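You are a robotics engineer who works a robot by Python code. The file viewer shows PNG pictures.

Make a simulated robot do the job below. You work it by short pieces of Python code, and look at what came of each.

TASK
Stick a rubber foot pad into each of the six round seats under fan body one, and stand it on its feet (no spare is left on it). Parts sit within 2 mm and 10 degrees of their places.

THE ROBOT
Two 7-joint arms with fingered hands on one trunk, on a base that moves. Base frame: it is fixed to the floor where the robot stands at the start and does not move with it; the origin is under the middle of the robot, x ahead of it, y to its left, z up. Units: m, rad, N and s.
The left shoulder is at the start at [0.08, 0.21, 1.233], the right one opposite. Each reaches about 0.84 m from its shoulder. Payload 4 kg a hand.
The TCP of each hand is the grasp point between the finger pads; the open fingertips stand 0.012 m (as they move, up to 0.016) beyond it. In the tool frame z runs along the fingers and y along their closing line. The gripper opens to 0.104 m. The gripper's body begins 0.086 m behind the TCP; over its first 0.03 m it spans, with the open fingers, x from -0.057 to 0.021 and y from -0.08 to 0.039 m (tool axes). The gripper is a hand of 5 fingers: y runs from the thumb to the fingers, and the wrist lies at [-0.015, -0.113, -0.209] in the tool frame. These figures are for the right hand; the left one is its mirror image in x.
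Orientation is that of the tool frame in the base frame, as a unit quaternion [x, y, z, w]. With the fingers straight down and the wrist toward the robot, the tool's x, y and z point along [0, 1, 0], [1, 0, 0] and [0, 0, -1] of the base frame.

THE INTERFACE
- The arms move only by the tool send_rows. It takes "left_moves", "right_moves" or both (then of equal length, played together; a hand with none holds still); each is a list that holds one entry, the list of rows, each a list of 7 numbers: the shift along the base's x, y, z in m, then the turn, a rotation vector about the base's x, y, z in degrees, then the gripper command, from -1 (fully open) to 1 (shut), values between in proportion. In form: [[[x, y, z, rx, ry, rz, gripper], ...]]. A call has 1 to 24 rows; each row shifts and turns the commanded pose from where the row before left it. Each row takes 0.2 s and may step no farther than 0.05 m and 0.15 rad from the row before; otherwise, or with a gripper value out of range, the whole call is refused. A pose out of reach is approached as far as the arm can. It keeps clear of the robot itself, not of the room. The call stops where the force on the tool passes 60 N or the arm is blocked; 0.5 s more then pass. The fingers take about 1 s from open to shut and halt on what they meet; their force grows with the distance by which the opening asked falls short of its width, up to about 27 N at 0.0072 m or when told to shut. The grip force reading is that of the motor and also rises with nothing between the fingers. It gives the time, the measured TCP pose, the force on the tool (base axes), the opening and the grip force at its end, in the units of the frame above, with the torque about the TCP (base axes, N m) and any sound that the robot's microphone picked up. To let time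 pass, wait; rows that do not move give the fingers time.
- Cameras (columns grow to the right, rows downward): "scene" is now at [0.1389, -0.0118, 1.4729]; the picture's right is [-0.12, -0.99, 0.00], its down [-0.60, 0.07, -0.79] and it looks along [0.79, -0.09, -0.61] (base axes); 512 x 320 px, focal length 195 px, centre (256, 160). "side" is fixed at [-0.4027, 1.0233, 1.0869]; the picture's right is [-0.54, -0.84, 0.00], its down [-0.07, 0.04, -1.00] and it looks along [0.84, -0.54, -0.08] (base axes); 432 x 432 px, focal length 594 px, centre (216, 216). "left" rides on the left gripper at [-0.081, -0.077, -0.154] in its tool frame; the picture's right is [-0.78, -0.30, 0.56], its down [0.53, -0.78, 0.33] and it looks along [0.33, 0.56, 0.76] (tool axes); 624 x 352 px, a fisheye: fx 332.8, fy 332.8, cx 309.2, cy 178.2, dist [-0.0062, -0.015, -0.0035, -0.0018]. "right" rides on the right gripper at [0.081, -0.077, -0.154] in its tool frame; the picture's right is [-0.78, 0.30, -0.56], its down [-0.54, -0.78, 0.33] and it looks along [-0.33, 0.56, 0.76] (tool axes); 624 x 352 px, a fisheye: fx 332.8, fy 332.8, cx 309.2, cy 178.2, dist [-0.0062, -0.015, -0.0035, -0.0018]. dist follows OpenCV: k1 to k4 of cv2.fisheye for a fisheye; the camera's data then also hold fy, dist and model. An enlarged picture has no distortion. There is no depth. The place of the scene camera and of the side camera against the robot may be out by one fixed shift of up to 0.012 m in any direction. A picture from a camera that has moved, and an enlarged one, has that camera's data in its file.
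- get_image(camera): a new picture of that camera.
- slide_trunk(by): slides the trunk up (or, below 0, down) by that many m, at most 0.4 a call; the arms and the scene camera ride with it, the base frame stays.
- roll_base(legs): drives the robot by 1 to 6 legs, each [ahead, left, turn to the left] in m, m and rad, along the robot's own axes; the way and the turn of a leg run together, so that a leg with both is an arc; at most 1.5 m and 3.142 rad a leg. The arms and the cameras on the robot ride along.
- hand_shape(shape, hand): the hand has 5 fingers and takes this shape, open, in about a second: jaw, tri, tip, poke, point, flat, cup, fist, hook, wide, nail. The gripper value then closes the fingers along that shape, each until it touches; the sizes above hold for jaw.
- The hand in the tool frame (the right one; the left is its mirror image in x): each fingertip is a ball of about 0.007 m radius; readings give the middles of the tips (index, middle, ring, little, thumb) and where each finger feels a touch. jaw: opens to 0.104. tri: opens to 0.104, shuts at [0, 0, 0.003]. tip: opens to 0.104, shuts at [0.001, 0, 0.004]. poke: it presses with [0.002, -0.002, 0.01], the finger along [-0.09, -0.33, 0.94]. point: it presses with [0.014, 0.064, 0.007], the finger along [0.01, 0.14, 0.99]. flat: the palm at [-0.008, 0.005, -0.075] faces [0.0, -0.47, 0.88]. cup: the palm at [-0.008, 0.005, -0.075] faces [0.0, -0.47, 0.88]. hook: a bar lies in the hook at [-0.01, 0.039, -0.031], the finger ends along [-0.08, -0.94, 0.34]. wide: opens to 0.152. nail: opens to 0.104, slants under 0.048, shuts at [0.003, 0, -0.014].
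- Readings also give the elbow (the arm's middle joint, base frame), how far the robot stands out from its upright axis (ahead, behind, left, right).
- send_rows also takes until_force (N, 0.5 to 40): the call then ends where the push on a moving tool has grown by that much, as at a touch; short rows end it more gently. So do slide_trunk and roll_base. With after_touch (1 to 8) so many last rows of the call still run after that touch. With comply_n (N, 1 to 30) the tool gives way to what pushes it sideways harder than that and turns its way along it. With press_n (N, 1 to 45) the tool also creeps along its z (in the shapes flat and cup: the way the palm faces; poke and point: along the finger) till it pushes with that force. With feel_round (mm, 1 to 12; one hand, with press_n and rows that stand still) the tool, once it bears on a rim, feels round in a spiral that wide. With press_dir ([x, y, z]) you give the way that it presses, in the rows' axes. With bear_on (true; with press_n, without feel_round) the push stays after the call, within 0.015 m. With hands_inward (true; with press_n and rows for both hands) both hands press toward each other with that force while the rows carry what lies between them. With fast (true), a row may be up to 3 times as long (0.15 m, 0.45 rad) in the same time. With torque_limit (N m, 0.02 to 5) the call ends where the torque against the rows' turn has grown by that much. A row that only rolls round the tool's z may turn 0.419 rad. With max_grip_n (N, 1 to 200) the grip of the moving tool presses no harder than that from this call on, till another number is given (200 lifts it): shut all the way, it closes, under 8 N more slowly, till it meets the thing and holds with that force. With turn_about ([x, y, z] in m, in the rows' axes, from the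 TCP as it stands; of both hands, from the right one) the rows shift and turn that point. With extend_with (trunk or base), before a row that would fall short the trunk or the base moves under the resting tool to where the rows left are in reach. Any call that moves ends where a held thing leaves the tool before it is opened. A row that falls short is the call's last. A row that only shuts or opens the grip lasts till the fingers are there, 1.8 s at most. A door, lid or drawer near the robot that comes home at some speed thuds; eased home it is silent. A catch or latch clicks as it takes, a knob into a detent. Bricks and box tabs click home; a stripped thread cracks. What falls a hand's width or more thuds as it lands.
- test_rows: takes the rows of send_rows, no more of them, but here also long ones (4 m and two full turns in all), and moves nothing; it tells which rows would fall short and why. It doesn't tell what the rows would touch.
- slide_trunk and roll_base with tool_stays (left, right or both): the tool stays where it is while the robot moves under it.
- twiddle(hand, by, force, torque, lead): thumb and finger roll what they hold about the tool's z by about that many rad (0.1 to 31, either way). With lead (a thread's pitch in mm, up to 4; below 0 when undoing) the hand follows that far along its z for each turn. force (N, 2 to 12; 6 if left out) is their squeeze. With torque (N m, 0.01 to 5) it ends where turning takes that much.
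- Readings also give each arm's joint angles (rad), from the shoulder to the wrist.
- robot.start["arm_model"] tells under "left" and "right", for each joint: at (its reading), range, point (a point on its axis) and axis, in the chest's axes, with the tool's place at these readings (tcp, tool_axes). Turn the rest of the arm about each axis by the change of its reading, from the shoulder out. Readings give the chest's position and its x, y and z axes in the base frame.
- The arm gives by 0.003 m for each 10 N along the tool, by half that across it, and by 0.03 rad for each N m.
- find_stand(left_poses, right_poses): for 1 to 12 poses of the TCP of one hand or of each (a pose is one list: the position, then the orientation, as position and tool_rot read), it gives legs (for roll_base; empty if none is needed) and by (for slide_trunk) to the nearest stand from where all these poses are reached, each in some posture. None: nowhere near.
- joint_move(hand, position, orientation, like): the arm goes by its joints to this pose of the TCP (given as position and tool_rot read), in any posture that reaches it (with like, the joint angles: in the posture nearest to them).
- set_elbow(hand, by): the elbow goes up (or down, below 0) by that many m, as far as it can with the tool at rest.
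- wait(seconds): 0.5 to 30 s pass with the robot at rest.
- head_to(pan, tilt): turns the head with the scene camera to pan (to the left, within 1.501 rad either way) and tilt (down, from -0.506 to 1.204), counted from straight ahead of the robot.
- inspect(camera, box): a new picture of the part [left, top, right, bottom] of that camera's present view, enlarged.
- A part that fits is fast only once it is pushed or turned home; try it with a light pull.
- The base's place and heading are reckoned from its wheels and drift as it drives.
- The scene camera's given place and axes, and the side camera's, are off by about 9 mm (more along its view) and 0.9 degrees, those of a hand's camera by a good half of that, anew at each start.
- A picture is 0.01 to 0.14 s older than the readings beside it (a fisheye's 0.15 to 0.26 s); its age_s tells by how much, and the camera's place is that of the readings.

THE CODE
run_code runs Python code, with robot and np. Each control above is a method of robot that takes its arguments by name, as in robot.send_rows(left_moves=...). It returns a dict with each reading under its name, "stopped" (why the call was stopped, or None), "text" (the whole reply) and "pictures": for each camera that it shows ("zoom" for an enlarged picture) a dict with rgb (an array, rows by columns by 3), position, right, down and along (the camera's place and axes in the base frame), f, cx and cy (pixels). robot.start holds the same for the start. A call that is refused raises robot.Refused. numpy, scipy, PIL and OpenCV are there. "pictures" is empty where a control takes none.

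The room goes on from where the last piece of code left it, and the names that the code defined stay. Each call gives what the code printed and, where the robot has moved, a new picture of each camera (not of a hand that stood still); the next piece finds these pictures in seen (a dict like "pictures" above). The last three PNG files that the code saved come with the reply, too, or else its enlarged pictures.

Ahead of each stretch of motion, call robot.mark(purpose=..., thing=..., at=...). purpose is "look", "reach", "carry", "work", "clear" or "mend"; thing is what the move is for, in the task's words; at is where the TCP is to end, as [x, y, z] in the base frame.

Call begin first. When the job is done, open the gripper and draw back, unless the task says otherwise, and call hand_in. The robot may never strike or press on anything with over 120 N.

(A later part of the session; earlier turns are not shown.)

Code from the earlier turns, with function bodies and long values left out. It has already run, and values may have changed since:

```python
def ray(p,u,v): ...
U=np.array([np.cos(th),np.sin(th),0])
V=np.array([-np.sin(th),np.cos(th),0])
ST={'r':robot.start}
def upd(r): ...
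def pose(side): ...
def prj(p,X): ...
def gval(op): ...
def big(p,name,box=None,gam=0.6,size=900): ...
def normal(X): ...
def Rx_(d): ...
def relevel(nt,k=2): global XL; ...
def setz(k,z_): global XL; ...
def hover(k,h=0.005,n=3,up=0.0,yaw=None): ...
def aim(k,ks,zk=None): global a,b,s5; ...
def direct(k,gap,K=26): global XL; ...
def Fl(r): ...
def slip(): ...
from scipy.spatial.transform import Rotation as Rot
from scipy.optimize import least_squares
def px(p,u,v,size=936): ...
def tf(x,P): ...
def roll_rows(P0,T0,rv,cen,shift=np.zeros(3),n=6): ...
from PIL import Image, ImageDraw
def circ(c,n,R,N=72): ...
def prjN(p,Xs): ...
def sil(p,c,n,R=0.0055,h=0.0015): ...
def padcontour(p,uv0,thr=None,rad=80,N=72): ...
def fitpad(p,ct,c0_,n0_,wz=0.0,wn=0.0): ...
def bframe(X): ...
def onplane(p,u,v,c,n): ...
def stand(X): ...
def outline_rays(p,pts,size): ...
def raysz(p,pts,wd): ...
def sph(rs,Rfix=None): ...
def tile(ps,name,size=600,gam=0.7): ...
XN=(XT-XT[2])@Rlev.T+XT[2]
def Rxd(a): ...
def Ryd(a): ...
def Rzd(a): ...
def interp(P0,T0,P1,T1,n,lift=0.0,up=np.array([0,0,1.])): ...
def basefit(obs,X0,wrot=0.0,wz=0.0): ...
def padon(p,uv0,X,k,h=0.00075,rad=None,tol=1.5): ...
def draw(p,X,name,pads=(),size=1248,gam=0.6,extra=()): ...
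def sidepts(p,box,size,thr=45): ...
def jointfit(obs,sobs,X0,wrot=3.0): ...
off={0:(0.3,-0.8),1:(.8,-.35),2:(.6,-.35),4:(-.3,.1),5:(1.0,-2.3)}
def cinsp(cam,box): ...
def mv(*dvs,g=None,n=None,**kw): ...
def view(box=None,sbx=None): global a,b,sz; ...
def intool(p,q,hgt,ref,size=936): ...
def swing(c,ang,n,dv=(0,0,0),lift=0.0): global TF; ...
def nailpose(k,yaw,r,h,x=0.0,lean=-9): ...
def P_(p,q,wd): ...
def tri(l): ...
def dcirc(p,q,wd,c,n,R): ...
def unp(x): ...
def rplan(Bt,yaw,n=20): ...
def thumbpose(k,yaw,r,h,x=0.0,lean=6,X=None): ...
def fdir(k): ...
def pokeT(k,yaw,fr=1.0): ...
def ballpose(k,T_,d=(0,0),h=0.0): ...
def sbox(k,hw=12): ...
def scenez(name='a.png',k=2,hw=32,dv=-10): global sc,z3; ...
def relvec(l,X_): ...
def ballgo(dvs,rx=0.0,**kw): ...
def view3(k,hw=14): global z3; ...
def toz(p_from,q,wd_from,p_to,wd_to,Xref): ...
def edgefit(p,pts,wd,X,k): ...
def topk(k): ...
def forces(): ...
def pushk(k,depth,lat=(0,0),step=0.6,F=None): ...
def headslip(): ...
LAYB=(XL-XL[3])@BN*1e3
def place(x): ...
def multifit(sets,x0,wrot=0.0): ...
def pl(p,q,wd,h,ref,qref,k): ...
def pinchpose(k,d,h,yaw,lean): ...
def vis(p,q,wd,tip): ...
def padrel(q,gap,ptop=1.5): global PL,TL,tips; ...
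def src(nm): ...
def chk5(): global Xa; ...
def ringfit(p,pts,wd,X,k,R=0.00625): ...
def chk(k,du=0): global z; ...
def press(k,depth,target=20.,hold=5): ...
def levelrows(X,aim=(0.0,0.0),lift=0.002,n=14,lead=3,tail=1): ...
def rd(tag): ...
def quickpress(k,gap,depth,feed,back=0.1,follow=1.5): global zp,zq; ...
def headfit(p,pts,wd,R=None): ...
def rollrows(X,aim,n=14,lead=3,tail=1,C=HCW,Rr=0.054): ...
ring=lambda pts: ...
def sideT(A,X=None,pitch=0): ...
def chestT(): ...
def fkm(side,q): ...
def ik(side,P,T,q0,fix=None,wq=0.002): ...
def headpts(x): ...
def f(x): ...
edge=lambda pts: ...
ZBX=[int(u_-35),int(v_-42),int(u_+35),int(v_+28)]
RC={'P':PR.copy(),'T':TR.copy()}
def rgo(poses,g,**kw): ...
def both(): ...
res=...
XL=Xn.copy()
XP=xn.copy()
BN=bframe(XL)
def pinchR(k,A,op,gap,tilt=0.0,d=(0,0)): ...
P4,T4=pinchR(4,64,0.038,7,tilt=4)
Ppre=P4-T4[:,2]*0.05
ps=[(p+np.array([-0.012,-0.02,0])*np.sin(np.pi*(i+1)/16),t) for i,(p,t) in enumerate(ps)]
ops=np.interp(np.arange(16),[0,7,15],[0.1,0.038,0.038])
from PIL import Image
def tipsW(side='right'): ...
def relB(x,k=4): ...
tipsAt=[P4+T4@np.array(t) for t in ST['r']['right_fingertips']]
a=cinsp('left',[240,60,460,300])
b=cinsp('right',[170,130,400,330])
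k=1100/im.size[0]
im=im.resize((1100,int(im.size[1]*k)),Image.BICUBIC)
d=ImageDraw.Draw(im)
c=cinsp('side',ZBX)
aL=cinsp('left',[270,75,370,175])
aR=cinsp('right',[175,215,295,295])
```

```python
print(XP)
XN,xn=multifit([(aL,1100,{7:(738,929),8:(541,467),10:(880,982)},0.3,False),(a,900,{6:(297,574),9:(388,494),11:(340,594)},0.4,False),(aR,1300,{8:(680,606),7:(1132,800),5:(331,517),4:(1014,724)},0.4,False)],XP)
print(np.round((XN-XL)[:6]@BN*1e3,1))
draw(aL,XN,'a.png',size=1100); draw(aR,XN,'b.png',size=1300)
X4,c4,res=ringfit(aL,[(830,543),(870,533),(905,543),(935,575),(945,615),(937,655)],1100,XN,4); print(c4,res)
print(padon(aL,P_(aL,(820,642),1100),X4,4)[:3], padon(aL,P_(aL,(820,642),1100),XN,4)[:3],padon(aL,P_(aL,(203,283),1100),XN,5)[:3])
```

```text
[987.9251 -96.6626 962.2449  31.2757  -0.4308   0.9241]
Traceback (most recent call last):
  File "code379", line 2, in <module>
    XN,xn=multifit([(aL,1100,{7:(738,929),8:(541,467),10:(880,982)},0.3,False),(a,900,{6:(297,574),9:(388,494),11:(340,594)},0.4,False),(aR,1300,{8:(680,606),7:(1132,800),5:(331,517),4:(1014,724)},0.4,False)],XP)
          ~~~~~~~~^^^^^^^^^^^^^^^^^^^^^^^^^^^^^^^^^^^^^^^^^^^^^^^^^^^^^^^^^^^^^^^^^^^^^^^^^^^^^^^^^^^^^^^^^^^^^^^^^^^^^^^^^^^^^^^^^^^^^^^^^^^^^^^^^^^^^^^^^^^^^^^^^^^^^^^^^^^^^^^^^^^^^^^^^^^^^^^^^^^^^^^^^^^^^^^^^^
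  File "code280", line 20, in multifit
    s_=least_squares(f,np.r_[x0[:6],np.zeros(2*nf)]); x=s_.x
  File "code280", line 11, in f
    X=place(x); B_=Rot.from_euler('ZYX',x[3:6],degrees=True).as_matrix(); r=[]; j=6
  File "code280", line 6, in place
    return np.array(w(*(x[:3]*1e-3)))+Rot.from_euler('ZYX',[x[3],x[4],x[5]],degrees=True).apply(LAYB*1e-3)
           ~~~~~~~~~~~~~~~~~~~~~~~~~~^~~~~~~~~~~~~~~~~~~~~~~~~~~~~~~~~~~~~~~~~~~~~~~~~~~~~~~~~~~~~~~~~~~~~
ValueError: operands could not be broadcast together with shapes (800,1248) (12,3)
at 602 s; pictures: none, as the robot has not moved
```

```python
W=np.c_[U,V,[0,0,1.]]
print(np.abs(place(XP)-XL).max())
XN,xn=multifit([(aL,1100,{7:(738,929),8:(541,467),10:(880,982)},0.3,False),(a,900,{6:(297,574),9:(388,494),11:(340,594)},0.4,False),(aR,1300,{8:(680,606),7:(1132,800),5:(331,517),4:(1014,724)},0.4,False)],XP)
print(np.round((XN-XL)[:6]@BN*1e3,1))
draw(aL,XN,'a.png',size=1100); draw(aR,XN,'b.png',size=1300)
X4,c4,res=ringfit(aL,[(830,543),(870,533),(905,543),(935,575),(945,615),(937,655)],1100,XN,4); print(c4,res)
print(padon(aL,P_(aL,(820,642),1100),X4,4)[:3], padon(aL,P_(aL,(820,642),1100),XN,4)[:3],padon(aL,P_(aL,(203,283),1100),XN,5)[:3])
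```

```text
0.0
seat3 [987.7 -96.8 963.9] yaw,pitch(front down +),roll(right down +) [33.  -0.7  1.8] shifts [] rms 0.82 max 2.0
[[-1.7  2.2  2.8]
 [-1.3  0.5  2.3]
 [-0.2  0.5  1.7]
 [-0.2 -0.   1.7]
 [ 0.9  0.6  1.2]
 [ 1.3  2.3  1.2]]
[0.69 0.42] [-0.03  0.14 -0.01 -0.13 -0.01  0.1 ]
(array([0.5, 0.9]), 57, np.float64(0.08)) (array([1.18, 1.32]), 57, np.float64(0.08)) (array([ 0.81, -0.25]), 72, np.float64(0.14))
at 602 s; pictures: a.png, b.png
```

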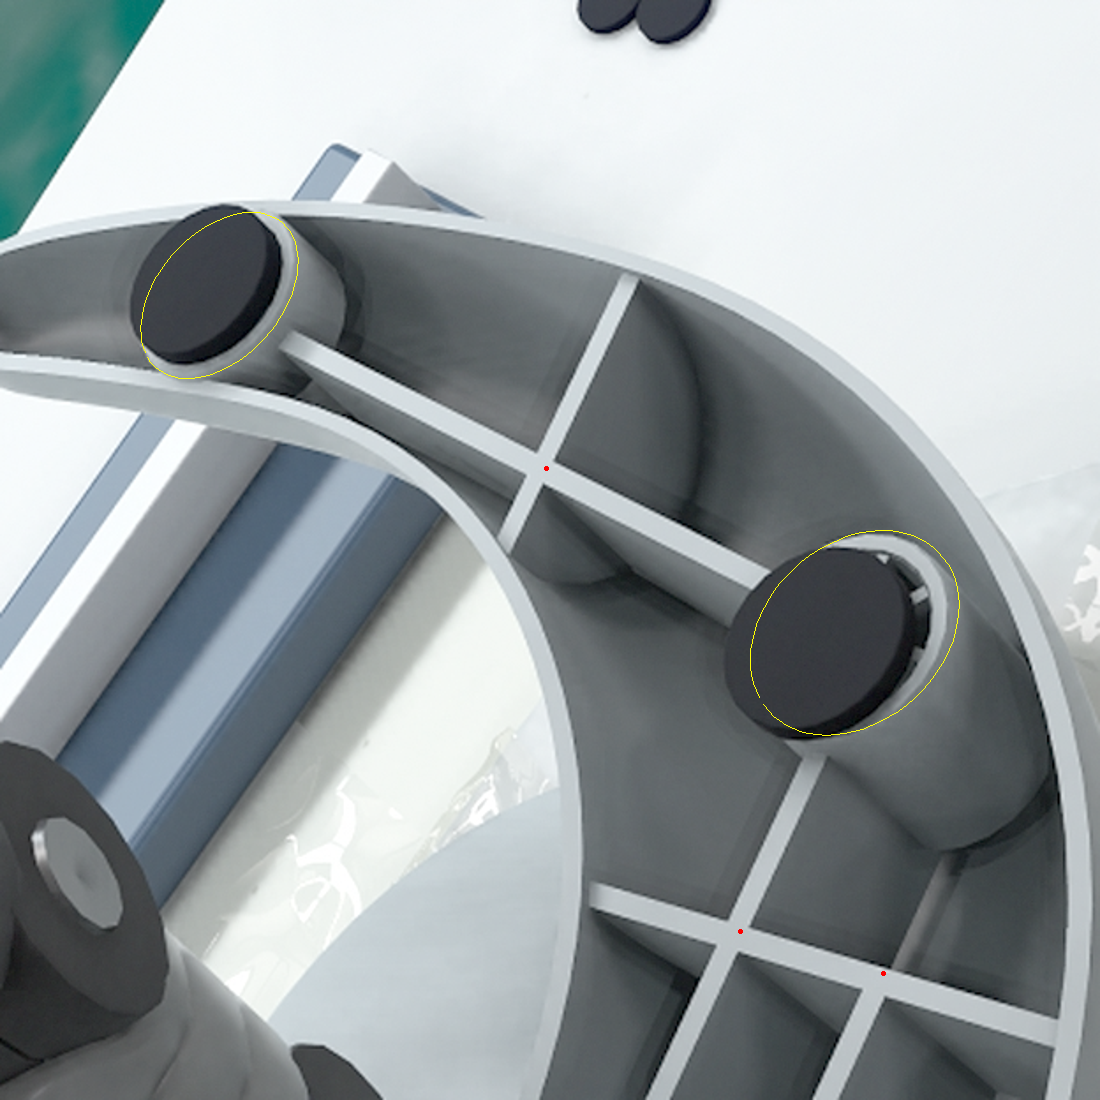

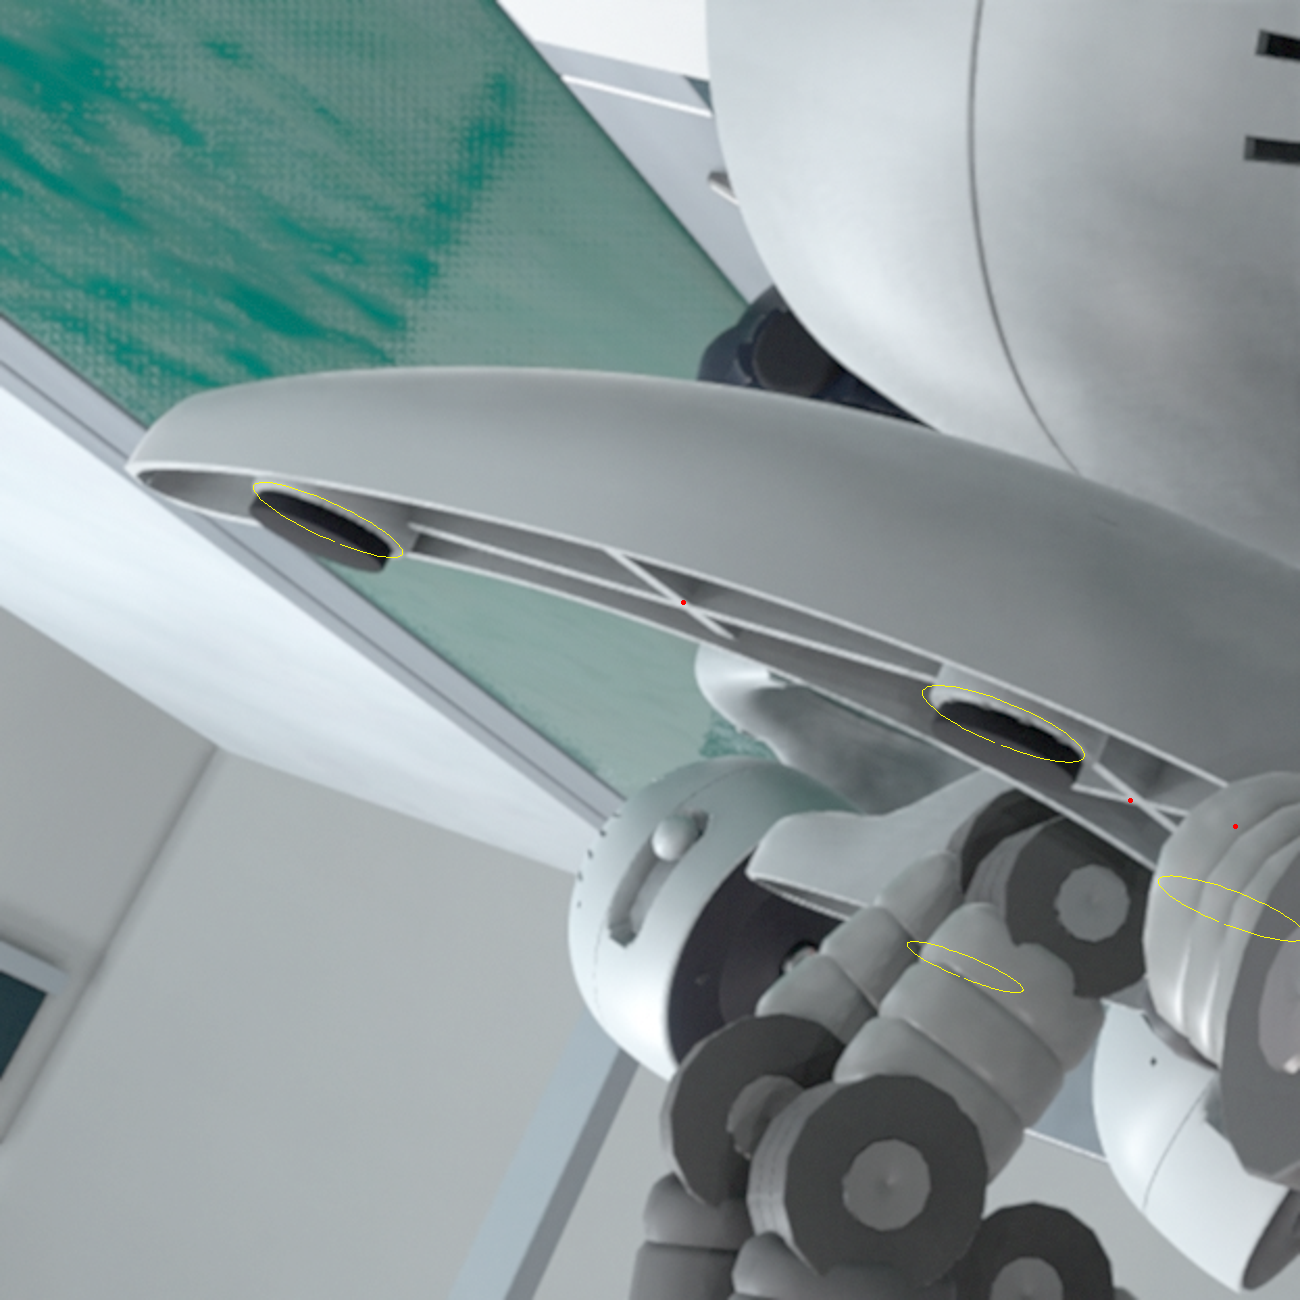

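```python
XL=XN; XP=xn; BN=bframe(XL); nN=normal(XL); off[4]=np.array([0.9,0.9]); off[5]=np.array([0.7,-0.2])
def overlay(p,name,balls,size=1000,gam=0.6,rot=False,seats=(4,5)):
    im_=Image.fromarray((255*(p['rgb']/255.)**gam).astype(np.uint8)); k_=size/im_.size[0]; im_=im_.resize((size,int(im_.size[1]*k_)),Image.BICUBIC); d_=ImageDraw.Draw(im_)
    for t,col in balls:
        q=(np.array(prj(p,t))+.5)*k_-.5; rr=p['f']*0.007/((t-np.array(p['position']))@p['along'])*k_; d_.ellipse([q[0]-rr,q[1]-rr,q[0]+rr,q[1]+rr],outline=col); d_.ellipse([q[0]-1.5,q[1]-1.5,q[0]+1.5,q[1]+1.5],fill=col)
    for i in seats: d_.line([tuple((q+.5)*k_-.5) for q in prjN(p,circ(XL[i],nN,0.00625))],fill='yellow')
    (im_.rotate(180) if rot else im_).save(name)
def tri3(): t=tipsW(); return [t[0],t[1],t[4]]
overlay(a,'a.png',[(t,'cyan') for t in tri3()]); overlay(c,'c.png',[(t,'cyan') for t in tri3()])
P4,T4=pinchR(4,64,0.038,7,tilt=4)
print([relB(P4+T4@np.array(t)) for t in ST['r']['right_fingertips']], P4)
HCW=XL[3]+BN@np.array([38,0,-87])*1e-3
print([round(np.linalg.norm(P4+T4@np.array(t)-HCW)*1e3-56-7,1) for t in ST['r']['right_fingertips']])
```

```text
[array([  9.6,  -3.8, -36.6]), array([  0.4,  10.6, -36.6]), array([-61. ,  -6.6,  -7.7]), array([-70.9,  -0.3,  -7.4]), array([ 1. ,  0.9, 15.8])] [1.0048 0.1937 0.9519]
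[np.float64(2.1), np.float64(-3.5), np.float64(57.5), np.float64(62.5), np.float64(47.2)]
at 602 s; pictures: a.png, c.png
```

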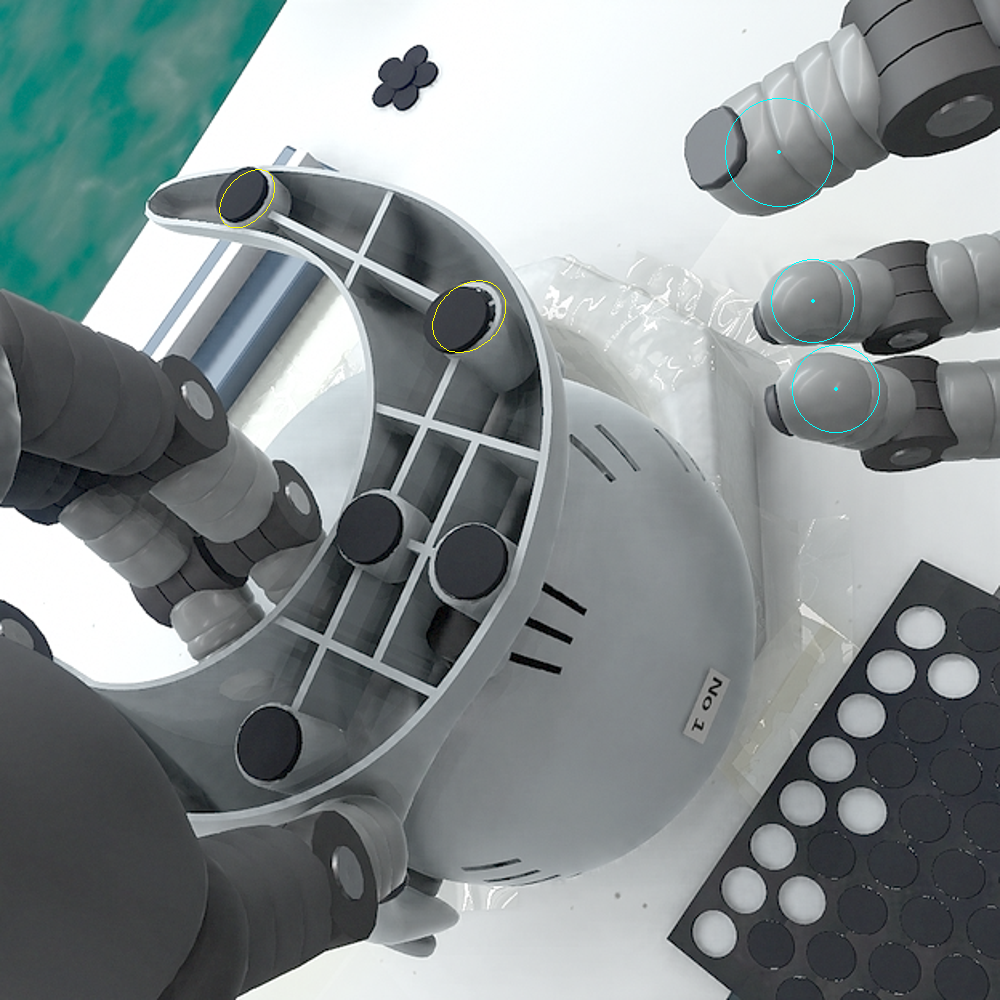

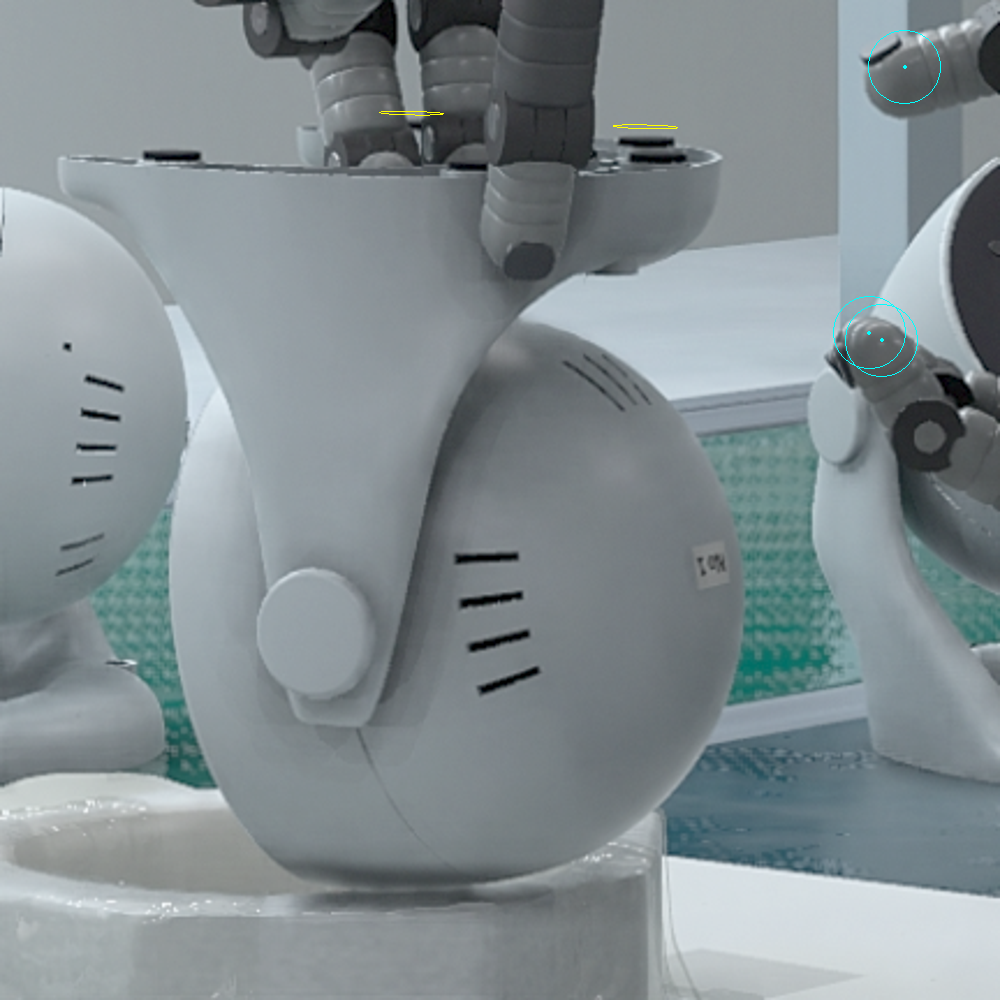

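```python
ptsR=[(470,492),(400,503),(300,560),(230,650),(660,560),(720,650),(741,750),(720,870),(650,960),(560,1005),(470,1015)]
ptsR=[(1099-x,1099-y) for x,y in ptsR]
ptsL=[(570,380),(640,408),(700,468),(740,540),(756,620),(745,700),(700,793),(640,850),(560,882)]
ptsS=[(520,322),(600,350),(680,420),(730,510),(744,590),(725,700),(670,790),(600,850),(170,590),(180,480),(215,390)]
def sres(x,sets):
    r=[]
    for p,pts,wd,sh in sets:
        for q in pts:
            o,dd=ray(p,*P_(p,(q[0]+sh[0],q[1]+sh[1]),wd)); dd=dd/np.linalg.norm(dd); r.append(np.linalg.norm(np.cross(XL[3]+BN@x[:3]*1e-3-o,dd))*1e3-x[3])
    return np.array(r)
sets_=[(b,ptsR,1100,(0,0)),(a,ptsL,1000,(0,0)),(c,ptsS,1000,(0,-17))]
s_=least_squares(lambda x:sres(x,sets_),[38,0,-87,56]); print(s_.x.round(1),s_.fun.round(1))
HX=s_.x; HCW=XL[3]+BN@HX[:3]*1e-3
for A_ in (64,75,85,95):
  for tl in (0,2,4):
    op=0.030; P_4,T_4=pinchR(4,A_,op,4,tilt=tl)
    tp=[P_4+T_4@np.array(t) for t in ([0.0085,op/2+0.007,0.0044],[-0.0086,op/2+0.007,0.0039])]
    print(A_,tl,[relB(t) for t in tp],[round(np.linalg.norm(t-HCW)*1e3-HX[3]-7,1) for t in tp])
# band edges near pad 4
for nm,q in [('in',(372,370)),('in',(364,320)),('in',(345,280)),('out',(545,380)),('out',(530,310)),('out',(500,265)),('out',(450,222)),('out',(390,190))]:
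    print(nm,relB(onplane(a,*P_(a,q,1000),XL[4]-nN*0.0015,nN)))
```

```text
[ 43.7  -3.2 -87.5  57. ] [-0.  -0.  -0.2  0.9  1.3  1.   1.1  2.2  2.1  1.   0.1 -2.6 -1.2 -1.4 -0.9 -0.4 -0.3  0.7  1.4  1.1 -1.6 -0.3  0.1  0.7  0.7  0.3 -0.4 -0.7 -5.  -1.7  2.4]
64 0 [array([  6.5,  -5.7, -32. ]), array([ -2.8,   8.7, -32. ])] [np.float64(6.2), np.float64(2.6)]
64 2 [array([  7.8,  -4.9, -31.9]), array([ -1.4,   9.5, -31.9])] [np.float64(5.4), np.float64(1.8)]
64 4 [array([  9.1,  -4.1, -31.8]), array([ -0.1,  10.3, -31.8])] [np.float64(4.8), np.float64(1.1)]
75 0 [array([  7.6,  -4.5, -32. ]), array([ -4.2,   7.9, -32. ])] [np.float64(5.2), np.float64(3.5)]
75 2 [array([  8.8,  -3.4, -31.9]), array([ -3. ,   8.9, -31.9])] [np.float64(4.4), np.float64(2.6)]
75 4 [array([  9.9,  -2.4, -31.8]), array([ -1.9,  10. , -31.8])] [np.float64(3.7), np.float64(1.9)]
85 0 [array([  8.5,  -3.2, -32. ]), array([ -5.3,   6.9, -32. ])] [np.float64(4.3), np.float64(4.3)]
85 2 [array([  9.4,  -2. , -31.9]), array([ -4.4,   8.1, -31.9])] [np.float64(3.5), np.float64(3.5)]
85 4 [array([ 10.4,  -0.8, -31.8]), array([ -3.4,   9.3, -31.8])] [np.float64(2.8), np.float64(2.7)]
95 0 [array([  9.1,  -1.9, -32. ]), array([ -6.3,   5.7, -32. ])] [np.float64(3.5), np.float64(5.2)]
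95 2 [array([  9.8,  -0.5, -31.9]), array([ -5.5,   7.1, -31.9])] [np.float64(2.7), np.float64(4.4)]
95 4 [array([ 10.5,   0.9, -31.8]), array([ -4.8,   8.5, -31.8])] [np.float64(1.9), np.float64(3.7)]
in [14.1 12.1 -1.5]
in [20.3  4.  -1.5]
in [28.  -2.2 -1.5]
out [-16.5   6.6  -1.5]
out [-8.9 -3.7 -1.5]
out [ -0.2 -10.1  -1.5]
out [ 12.7 -16.   -1.5]
out [ 27.8 -20.2  -1.5]
at 602 s; pictures: none, as the robot has not moved
```

```python
P4,T4=pinchR(4,64,0.030,4.5,tilt=2)
zh=T4[:,2]-nN*(T4[:,2]@nN); zh/=np.linalg.norm(zh)
P0_,T0_=RC['P'].copy(),RC['T'].copy()
ps=[];n_=10
rv=Rot.from_matrix(T4@T0_.T).as_rotvec()
dd=P4-P0_; along=dd@zh; rest=dd-along*zh
for i in range(1,n_+1):
    f=0.5-0.5*np.cos(np.pi*i/n_); f2=min(1,i/3)
    ps.append((P0_+zh*along*f+rest*f2,Rot.from_rotvec(rv*f2).as_matrix()@T0_))
robot.mark(purpose='reach',thing='rubber foot pad in seat 5 of fan body one (to press it)',at=list(map(float,P4)))
r=rgo(ps,gval(0.030),until_force=1.5)
upd(robot.wait(seconds=0.5)); both()
print([relB(t) for t in tri3()], np.round((pose('right')[0]-RC['P'])@BN*1e3,1))
def look4(boxL=[270,75,400,175],boxR=None):
    global aL,aR,aS
    aL=cinsp('left',boxL); overlay(aL,'a.png',[(t,'cyan') for t in tri3()],size=1000)
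    aR=cinsp('right',boxR or [220,200,360,330]); overlay(aR,'b.png',[(t,'cyan') for t in tri3()],size=1000,rot=True)
    aS=cinsp('side',SB4); big(aS,'c.png',size=1000)
SB4=sbox(4,hw=20); look4()
```

```text
STOPPED: stopped in row 10 (right hand): the force on the tool changed by as much as was asked; the commanded pose now lies on the row's line, as far along as the tool got
L [1.1 0.6 0.1] 26.8 0.0235 R [-0.7 -0.6  0. ] 0.0 0.0297 
 R tips [[0.0086, 0.022, 0.0037], [-0.0088, 0.0216, 0.0038], [-0.0255, -0.0073, -0.0554], [-0.0368, -0.0084, -0.0609], [0.0, -0.0235, 0.0027]] 
 touch [None, [-0.0087, 0.0411, 0.0004], None, None, None]
[array([  6.9,  -4.9, -32.1]), array([ -2.1,  10. , -31.7]), array([ 0.2,  1. , 13.3])] [ 0.1 -0.1  0. ]
at 606 s; pictures: scene, right, side, a.png, b.png, c.png
```

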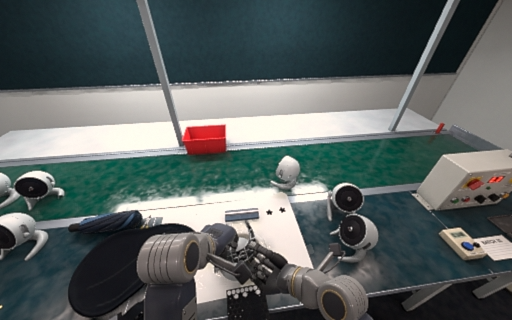

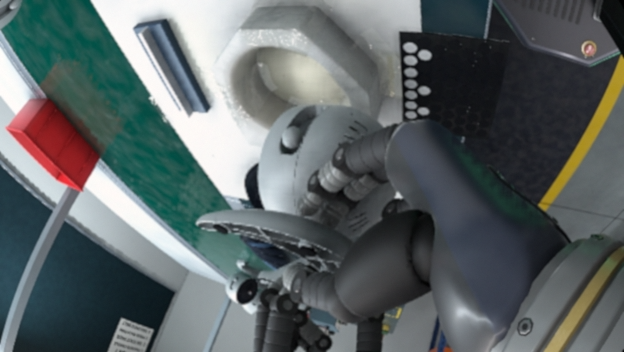

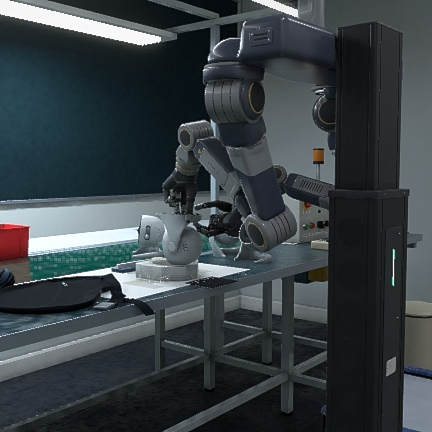

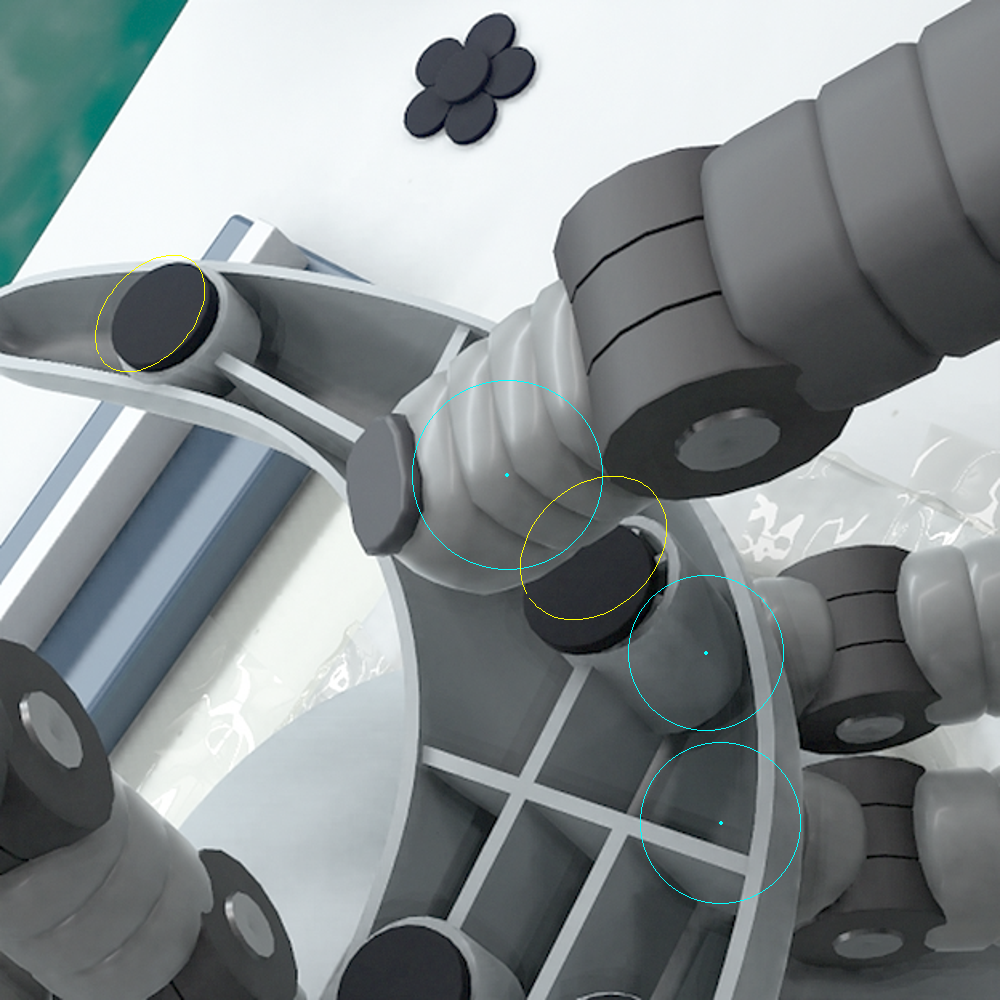

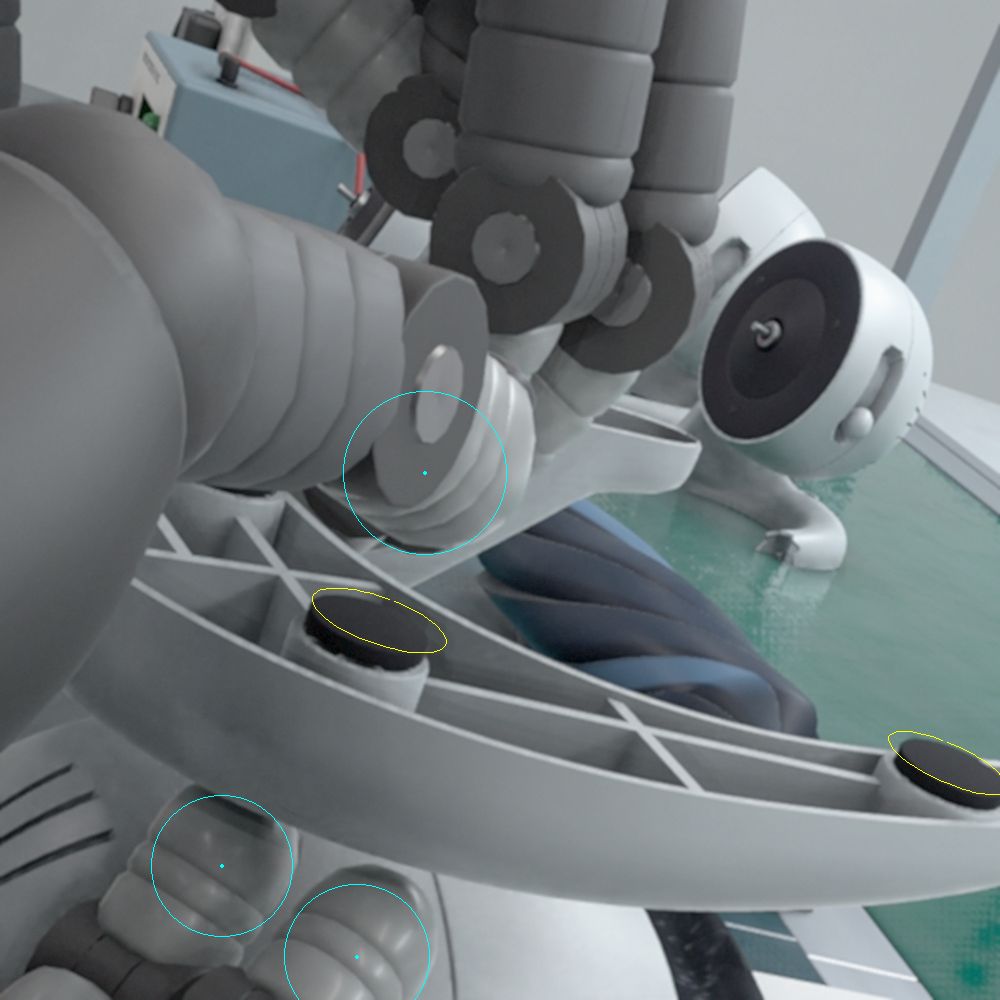

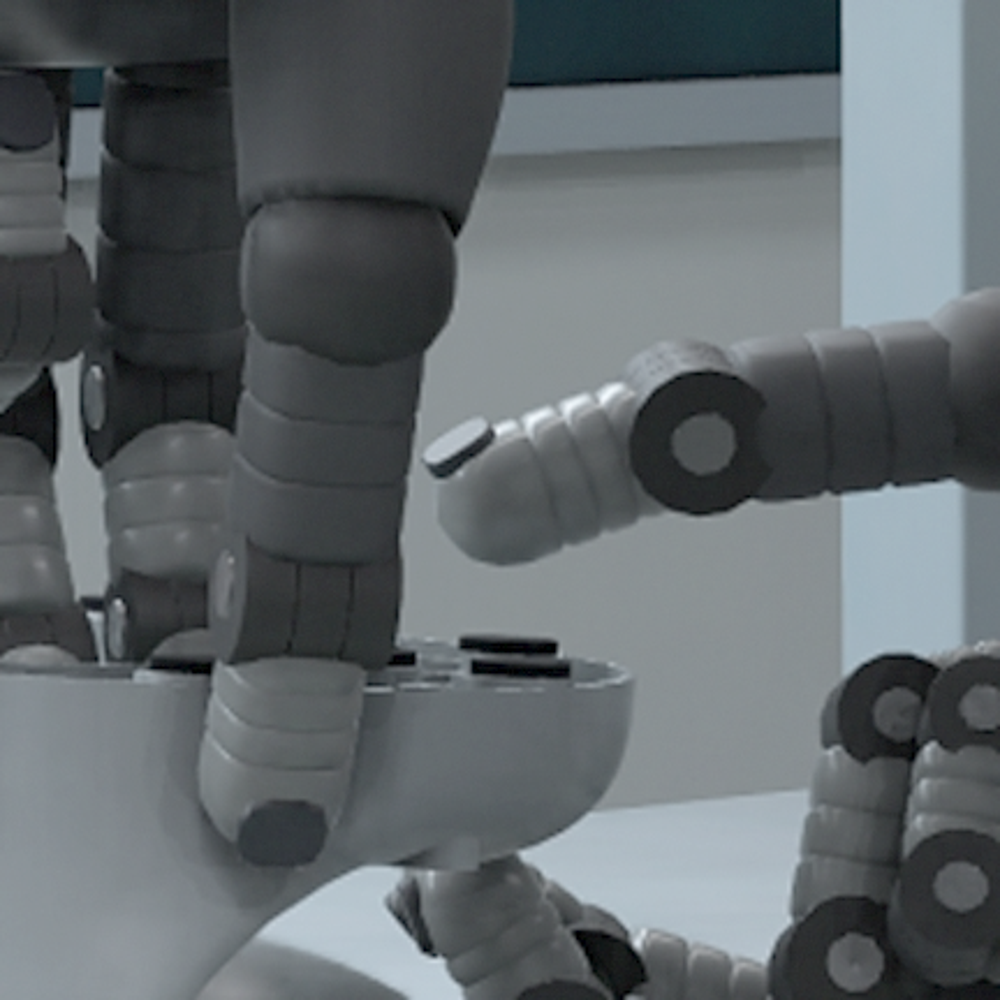

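```python
XN,xn=multifit([(aL,1000,{7:(525,789),10:(620,825)},0.3,False),(aL,1000,{5:(176,324),(4,0.9,0.9,1.5):(588,588),(5,0.7,-0.2,1.5):(161,316)},0.5,False),(aR,1000,{8:(643,728),7:(283,568),10:(183,553),(5,0.7,-0.2,1.5):(950,765),(4,0.9,0.9,1.5):(368,621)},0.4,False)],XP)
print(np.round((XN-XL)[:6]@BN*1e3,1))
draw(aL,XN,'a.png',size=1000); draw(aR,XN,'b.png',size=1000); Image.open('b.png').rotate(180).save('b.png')
```

```text
seat3 [1034.5 -101.9  940.2] yaw,pitch(front down +),roll(right down +) [ 189.7  -28.4 -126.5] shifts [] rms 41.0 max 78.9
[[-101.7   -6.2  -22.6]
 [   4.8  -23.   -41.2]
 [  10.3  -11.2  -15. ]
 [  43.3  -17.9  -24.1]
 [  13.9    1.    11.6]
 [ -89.2   26.8   50.1]]
at 606 s; pictures: a.png, b.png
```

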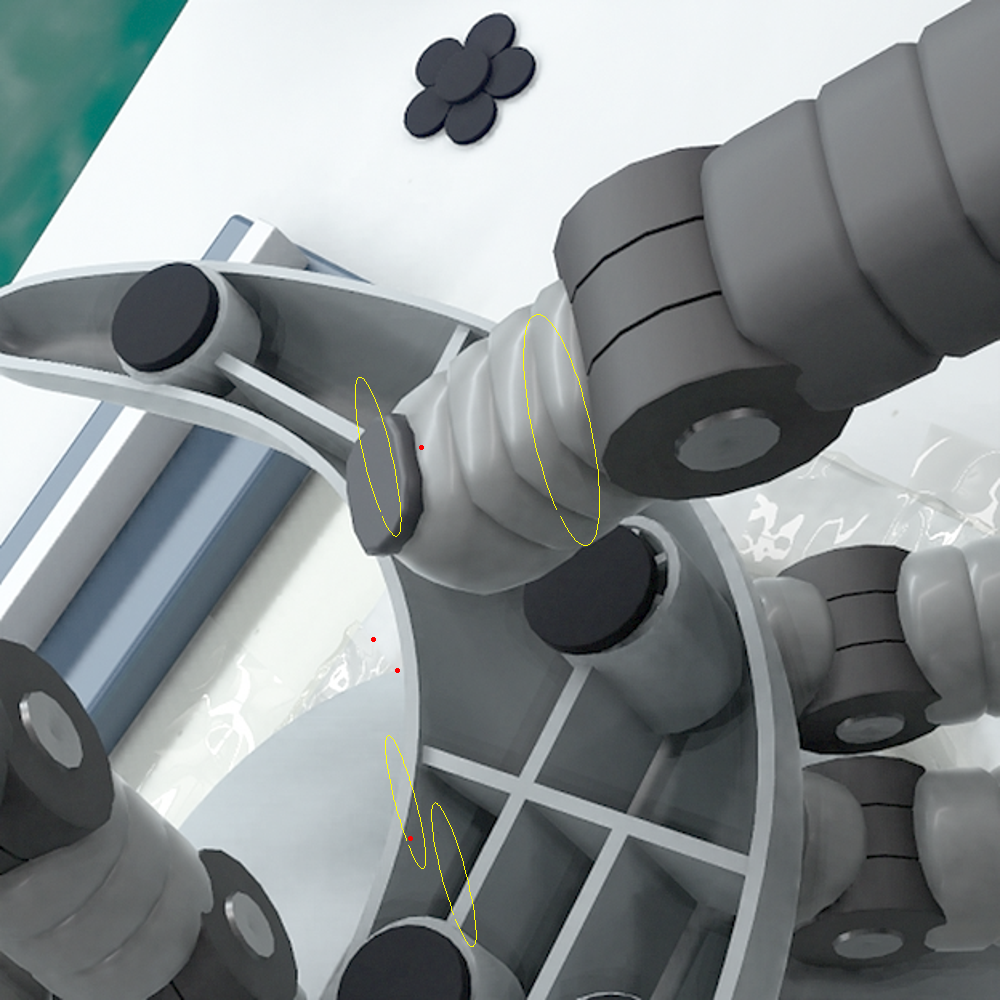

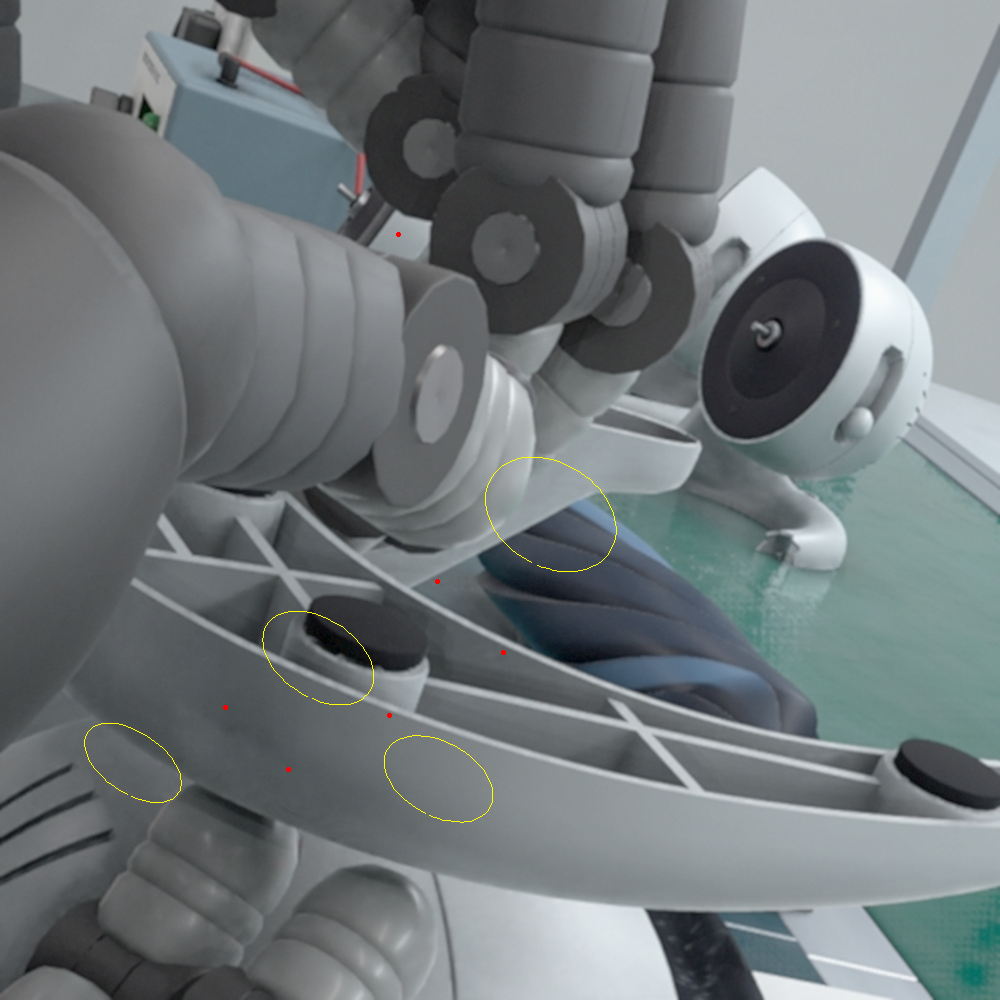

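```python
def r180(d_,wd=1000): return {k_:(wd-1-q[0],wd-1-q[1]) for k_,q in d_.items()}
XN,xn=multifit([(aL,1000,{7:(525,789),10:(620,825)},0.3,False),(aL,1000,{5:(176,324),(4,0.9,0.9,1.5):(588,588),(5,0.7,-0.2,1.5):(161,316)},0.5,False),(aR,1000,r180({8:(643,728),7:(283,568),10:(183,553),(5,0.7,-0.2,1.5):(950,765),(4,0.9,0.9,1.5):(368,621)}),0.4,False)],XP)
print(np.round((XN-XL)[:6]@BN*1e3,1))
draw(aL,XN,'a.png',size=1000); draw(aR,XN,'b.png',size=1000); Image.open('b.png').rotate(180).save('b.png')
Bq=bframe(XN); print([np.round((t-XN[4])@Bq*1e3,1) for t in tri3()])
```

```text
seat3 [987.8 -94.5 961.1] yaw,pitch(front down +),roll(right down +) [31.1 -1.7  2.4] shifts [] rms 0.89 max 2.8
[[ 2.1 -0.4 -0.9]
 [ 1.7  1.5 -2.2]
 [ 0.6  1.5 -2.5]
 [ 0.6  2.1 -2.9]
 [-0.6  1.5 -2.9]
 [-1.1 -0.4 -1.9]]
[array([  7.1,  -6.4, -29.4]), array([ -2.3,   8.2, -28.9]), array([ 1.1, -0.3, 16.2])]
at 606 s; pictures: a.png, b.png
```

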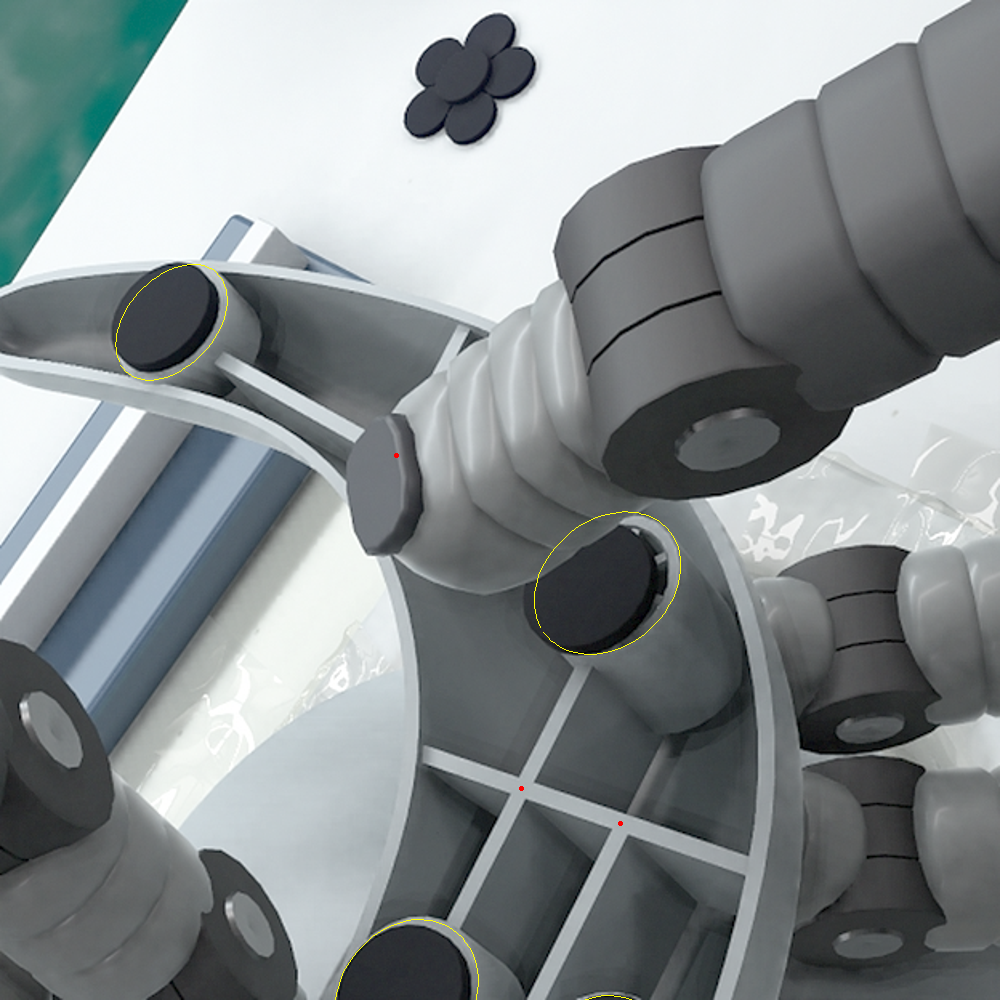

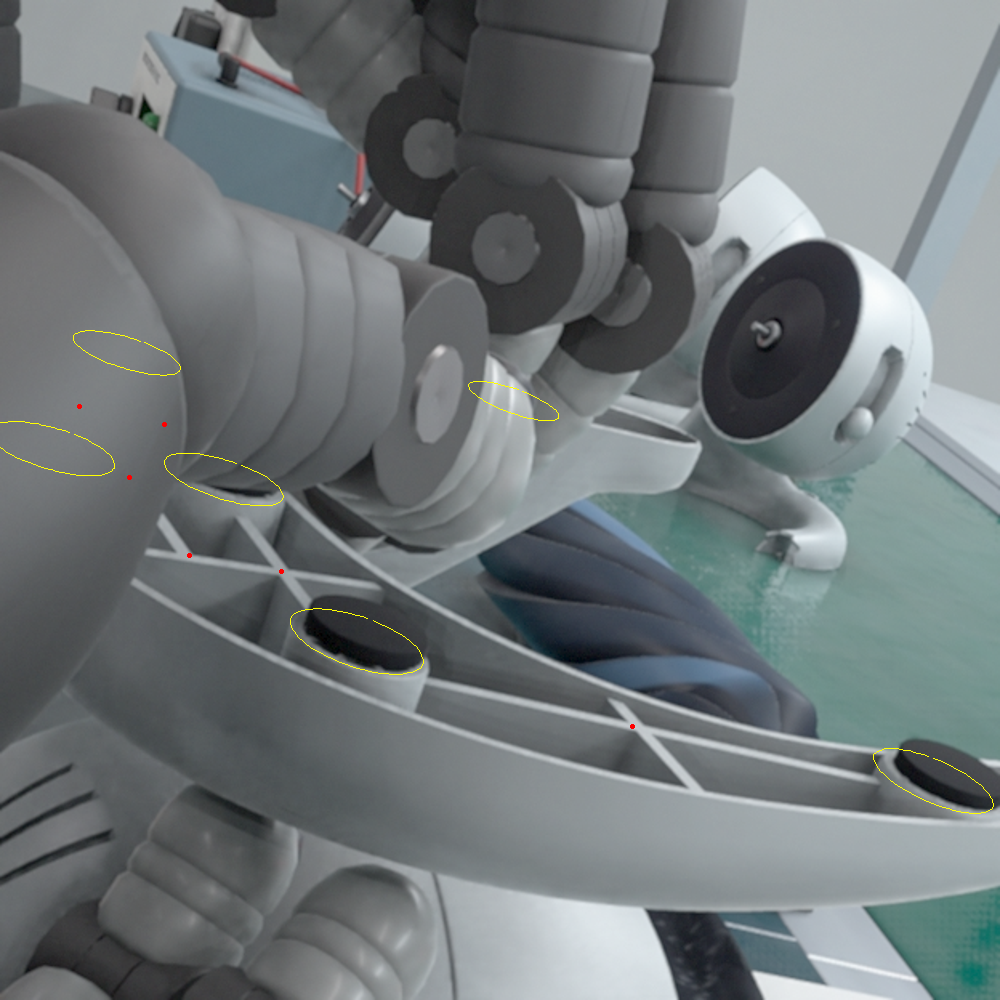

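```python
robot.mark(purpose='work',thing='rubber foot pad in seat 5 of fan body one (press it in)',at=list(map(float,RC['P'])))
hold=lambda n_: [(RC['P'].copy(),RC['T'].copy())]*n_
r=rgo([(RC['P']-nN*0.0005,RC['T'])]*4,1.0,max_grip_n=2)
both(); look4()
```

```text
L [0.2 0.8 0. ] 27.5 0.0235 R [-0.2 -1.  -1. ] 2.0 0.0185 
 R tips [[0.0092, 0.0143, 0.0038], [-0.0093, 0.0188, 0.0035], [-0.0251, -0.0075, -0.0585], [-0.0354, -0.0077, -0.0652], [-0.0003, -0.0158, 0.0027]] 
 touch [[0.0083, 0.0094, 0.0061], [-0.0084, 0.0378, -0.0007], None, None, [0.0015, -0.0084, 0.0018]]
at 614 s; pictures: scene, right, side, a.png, b.png, c.png
```

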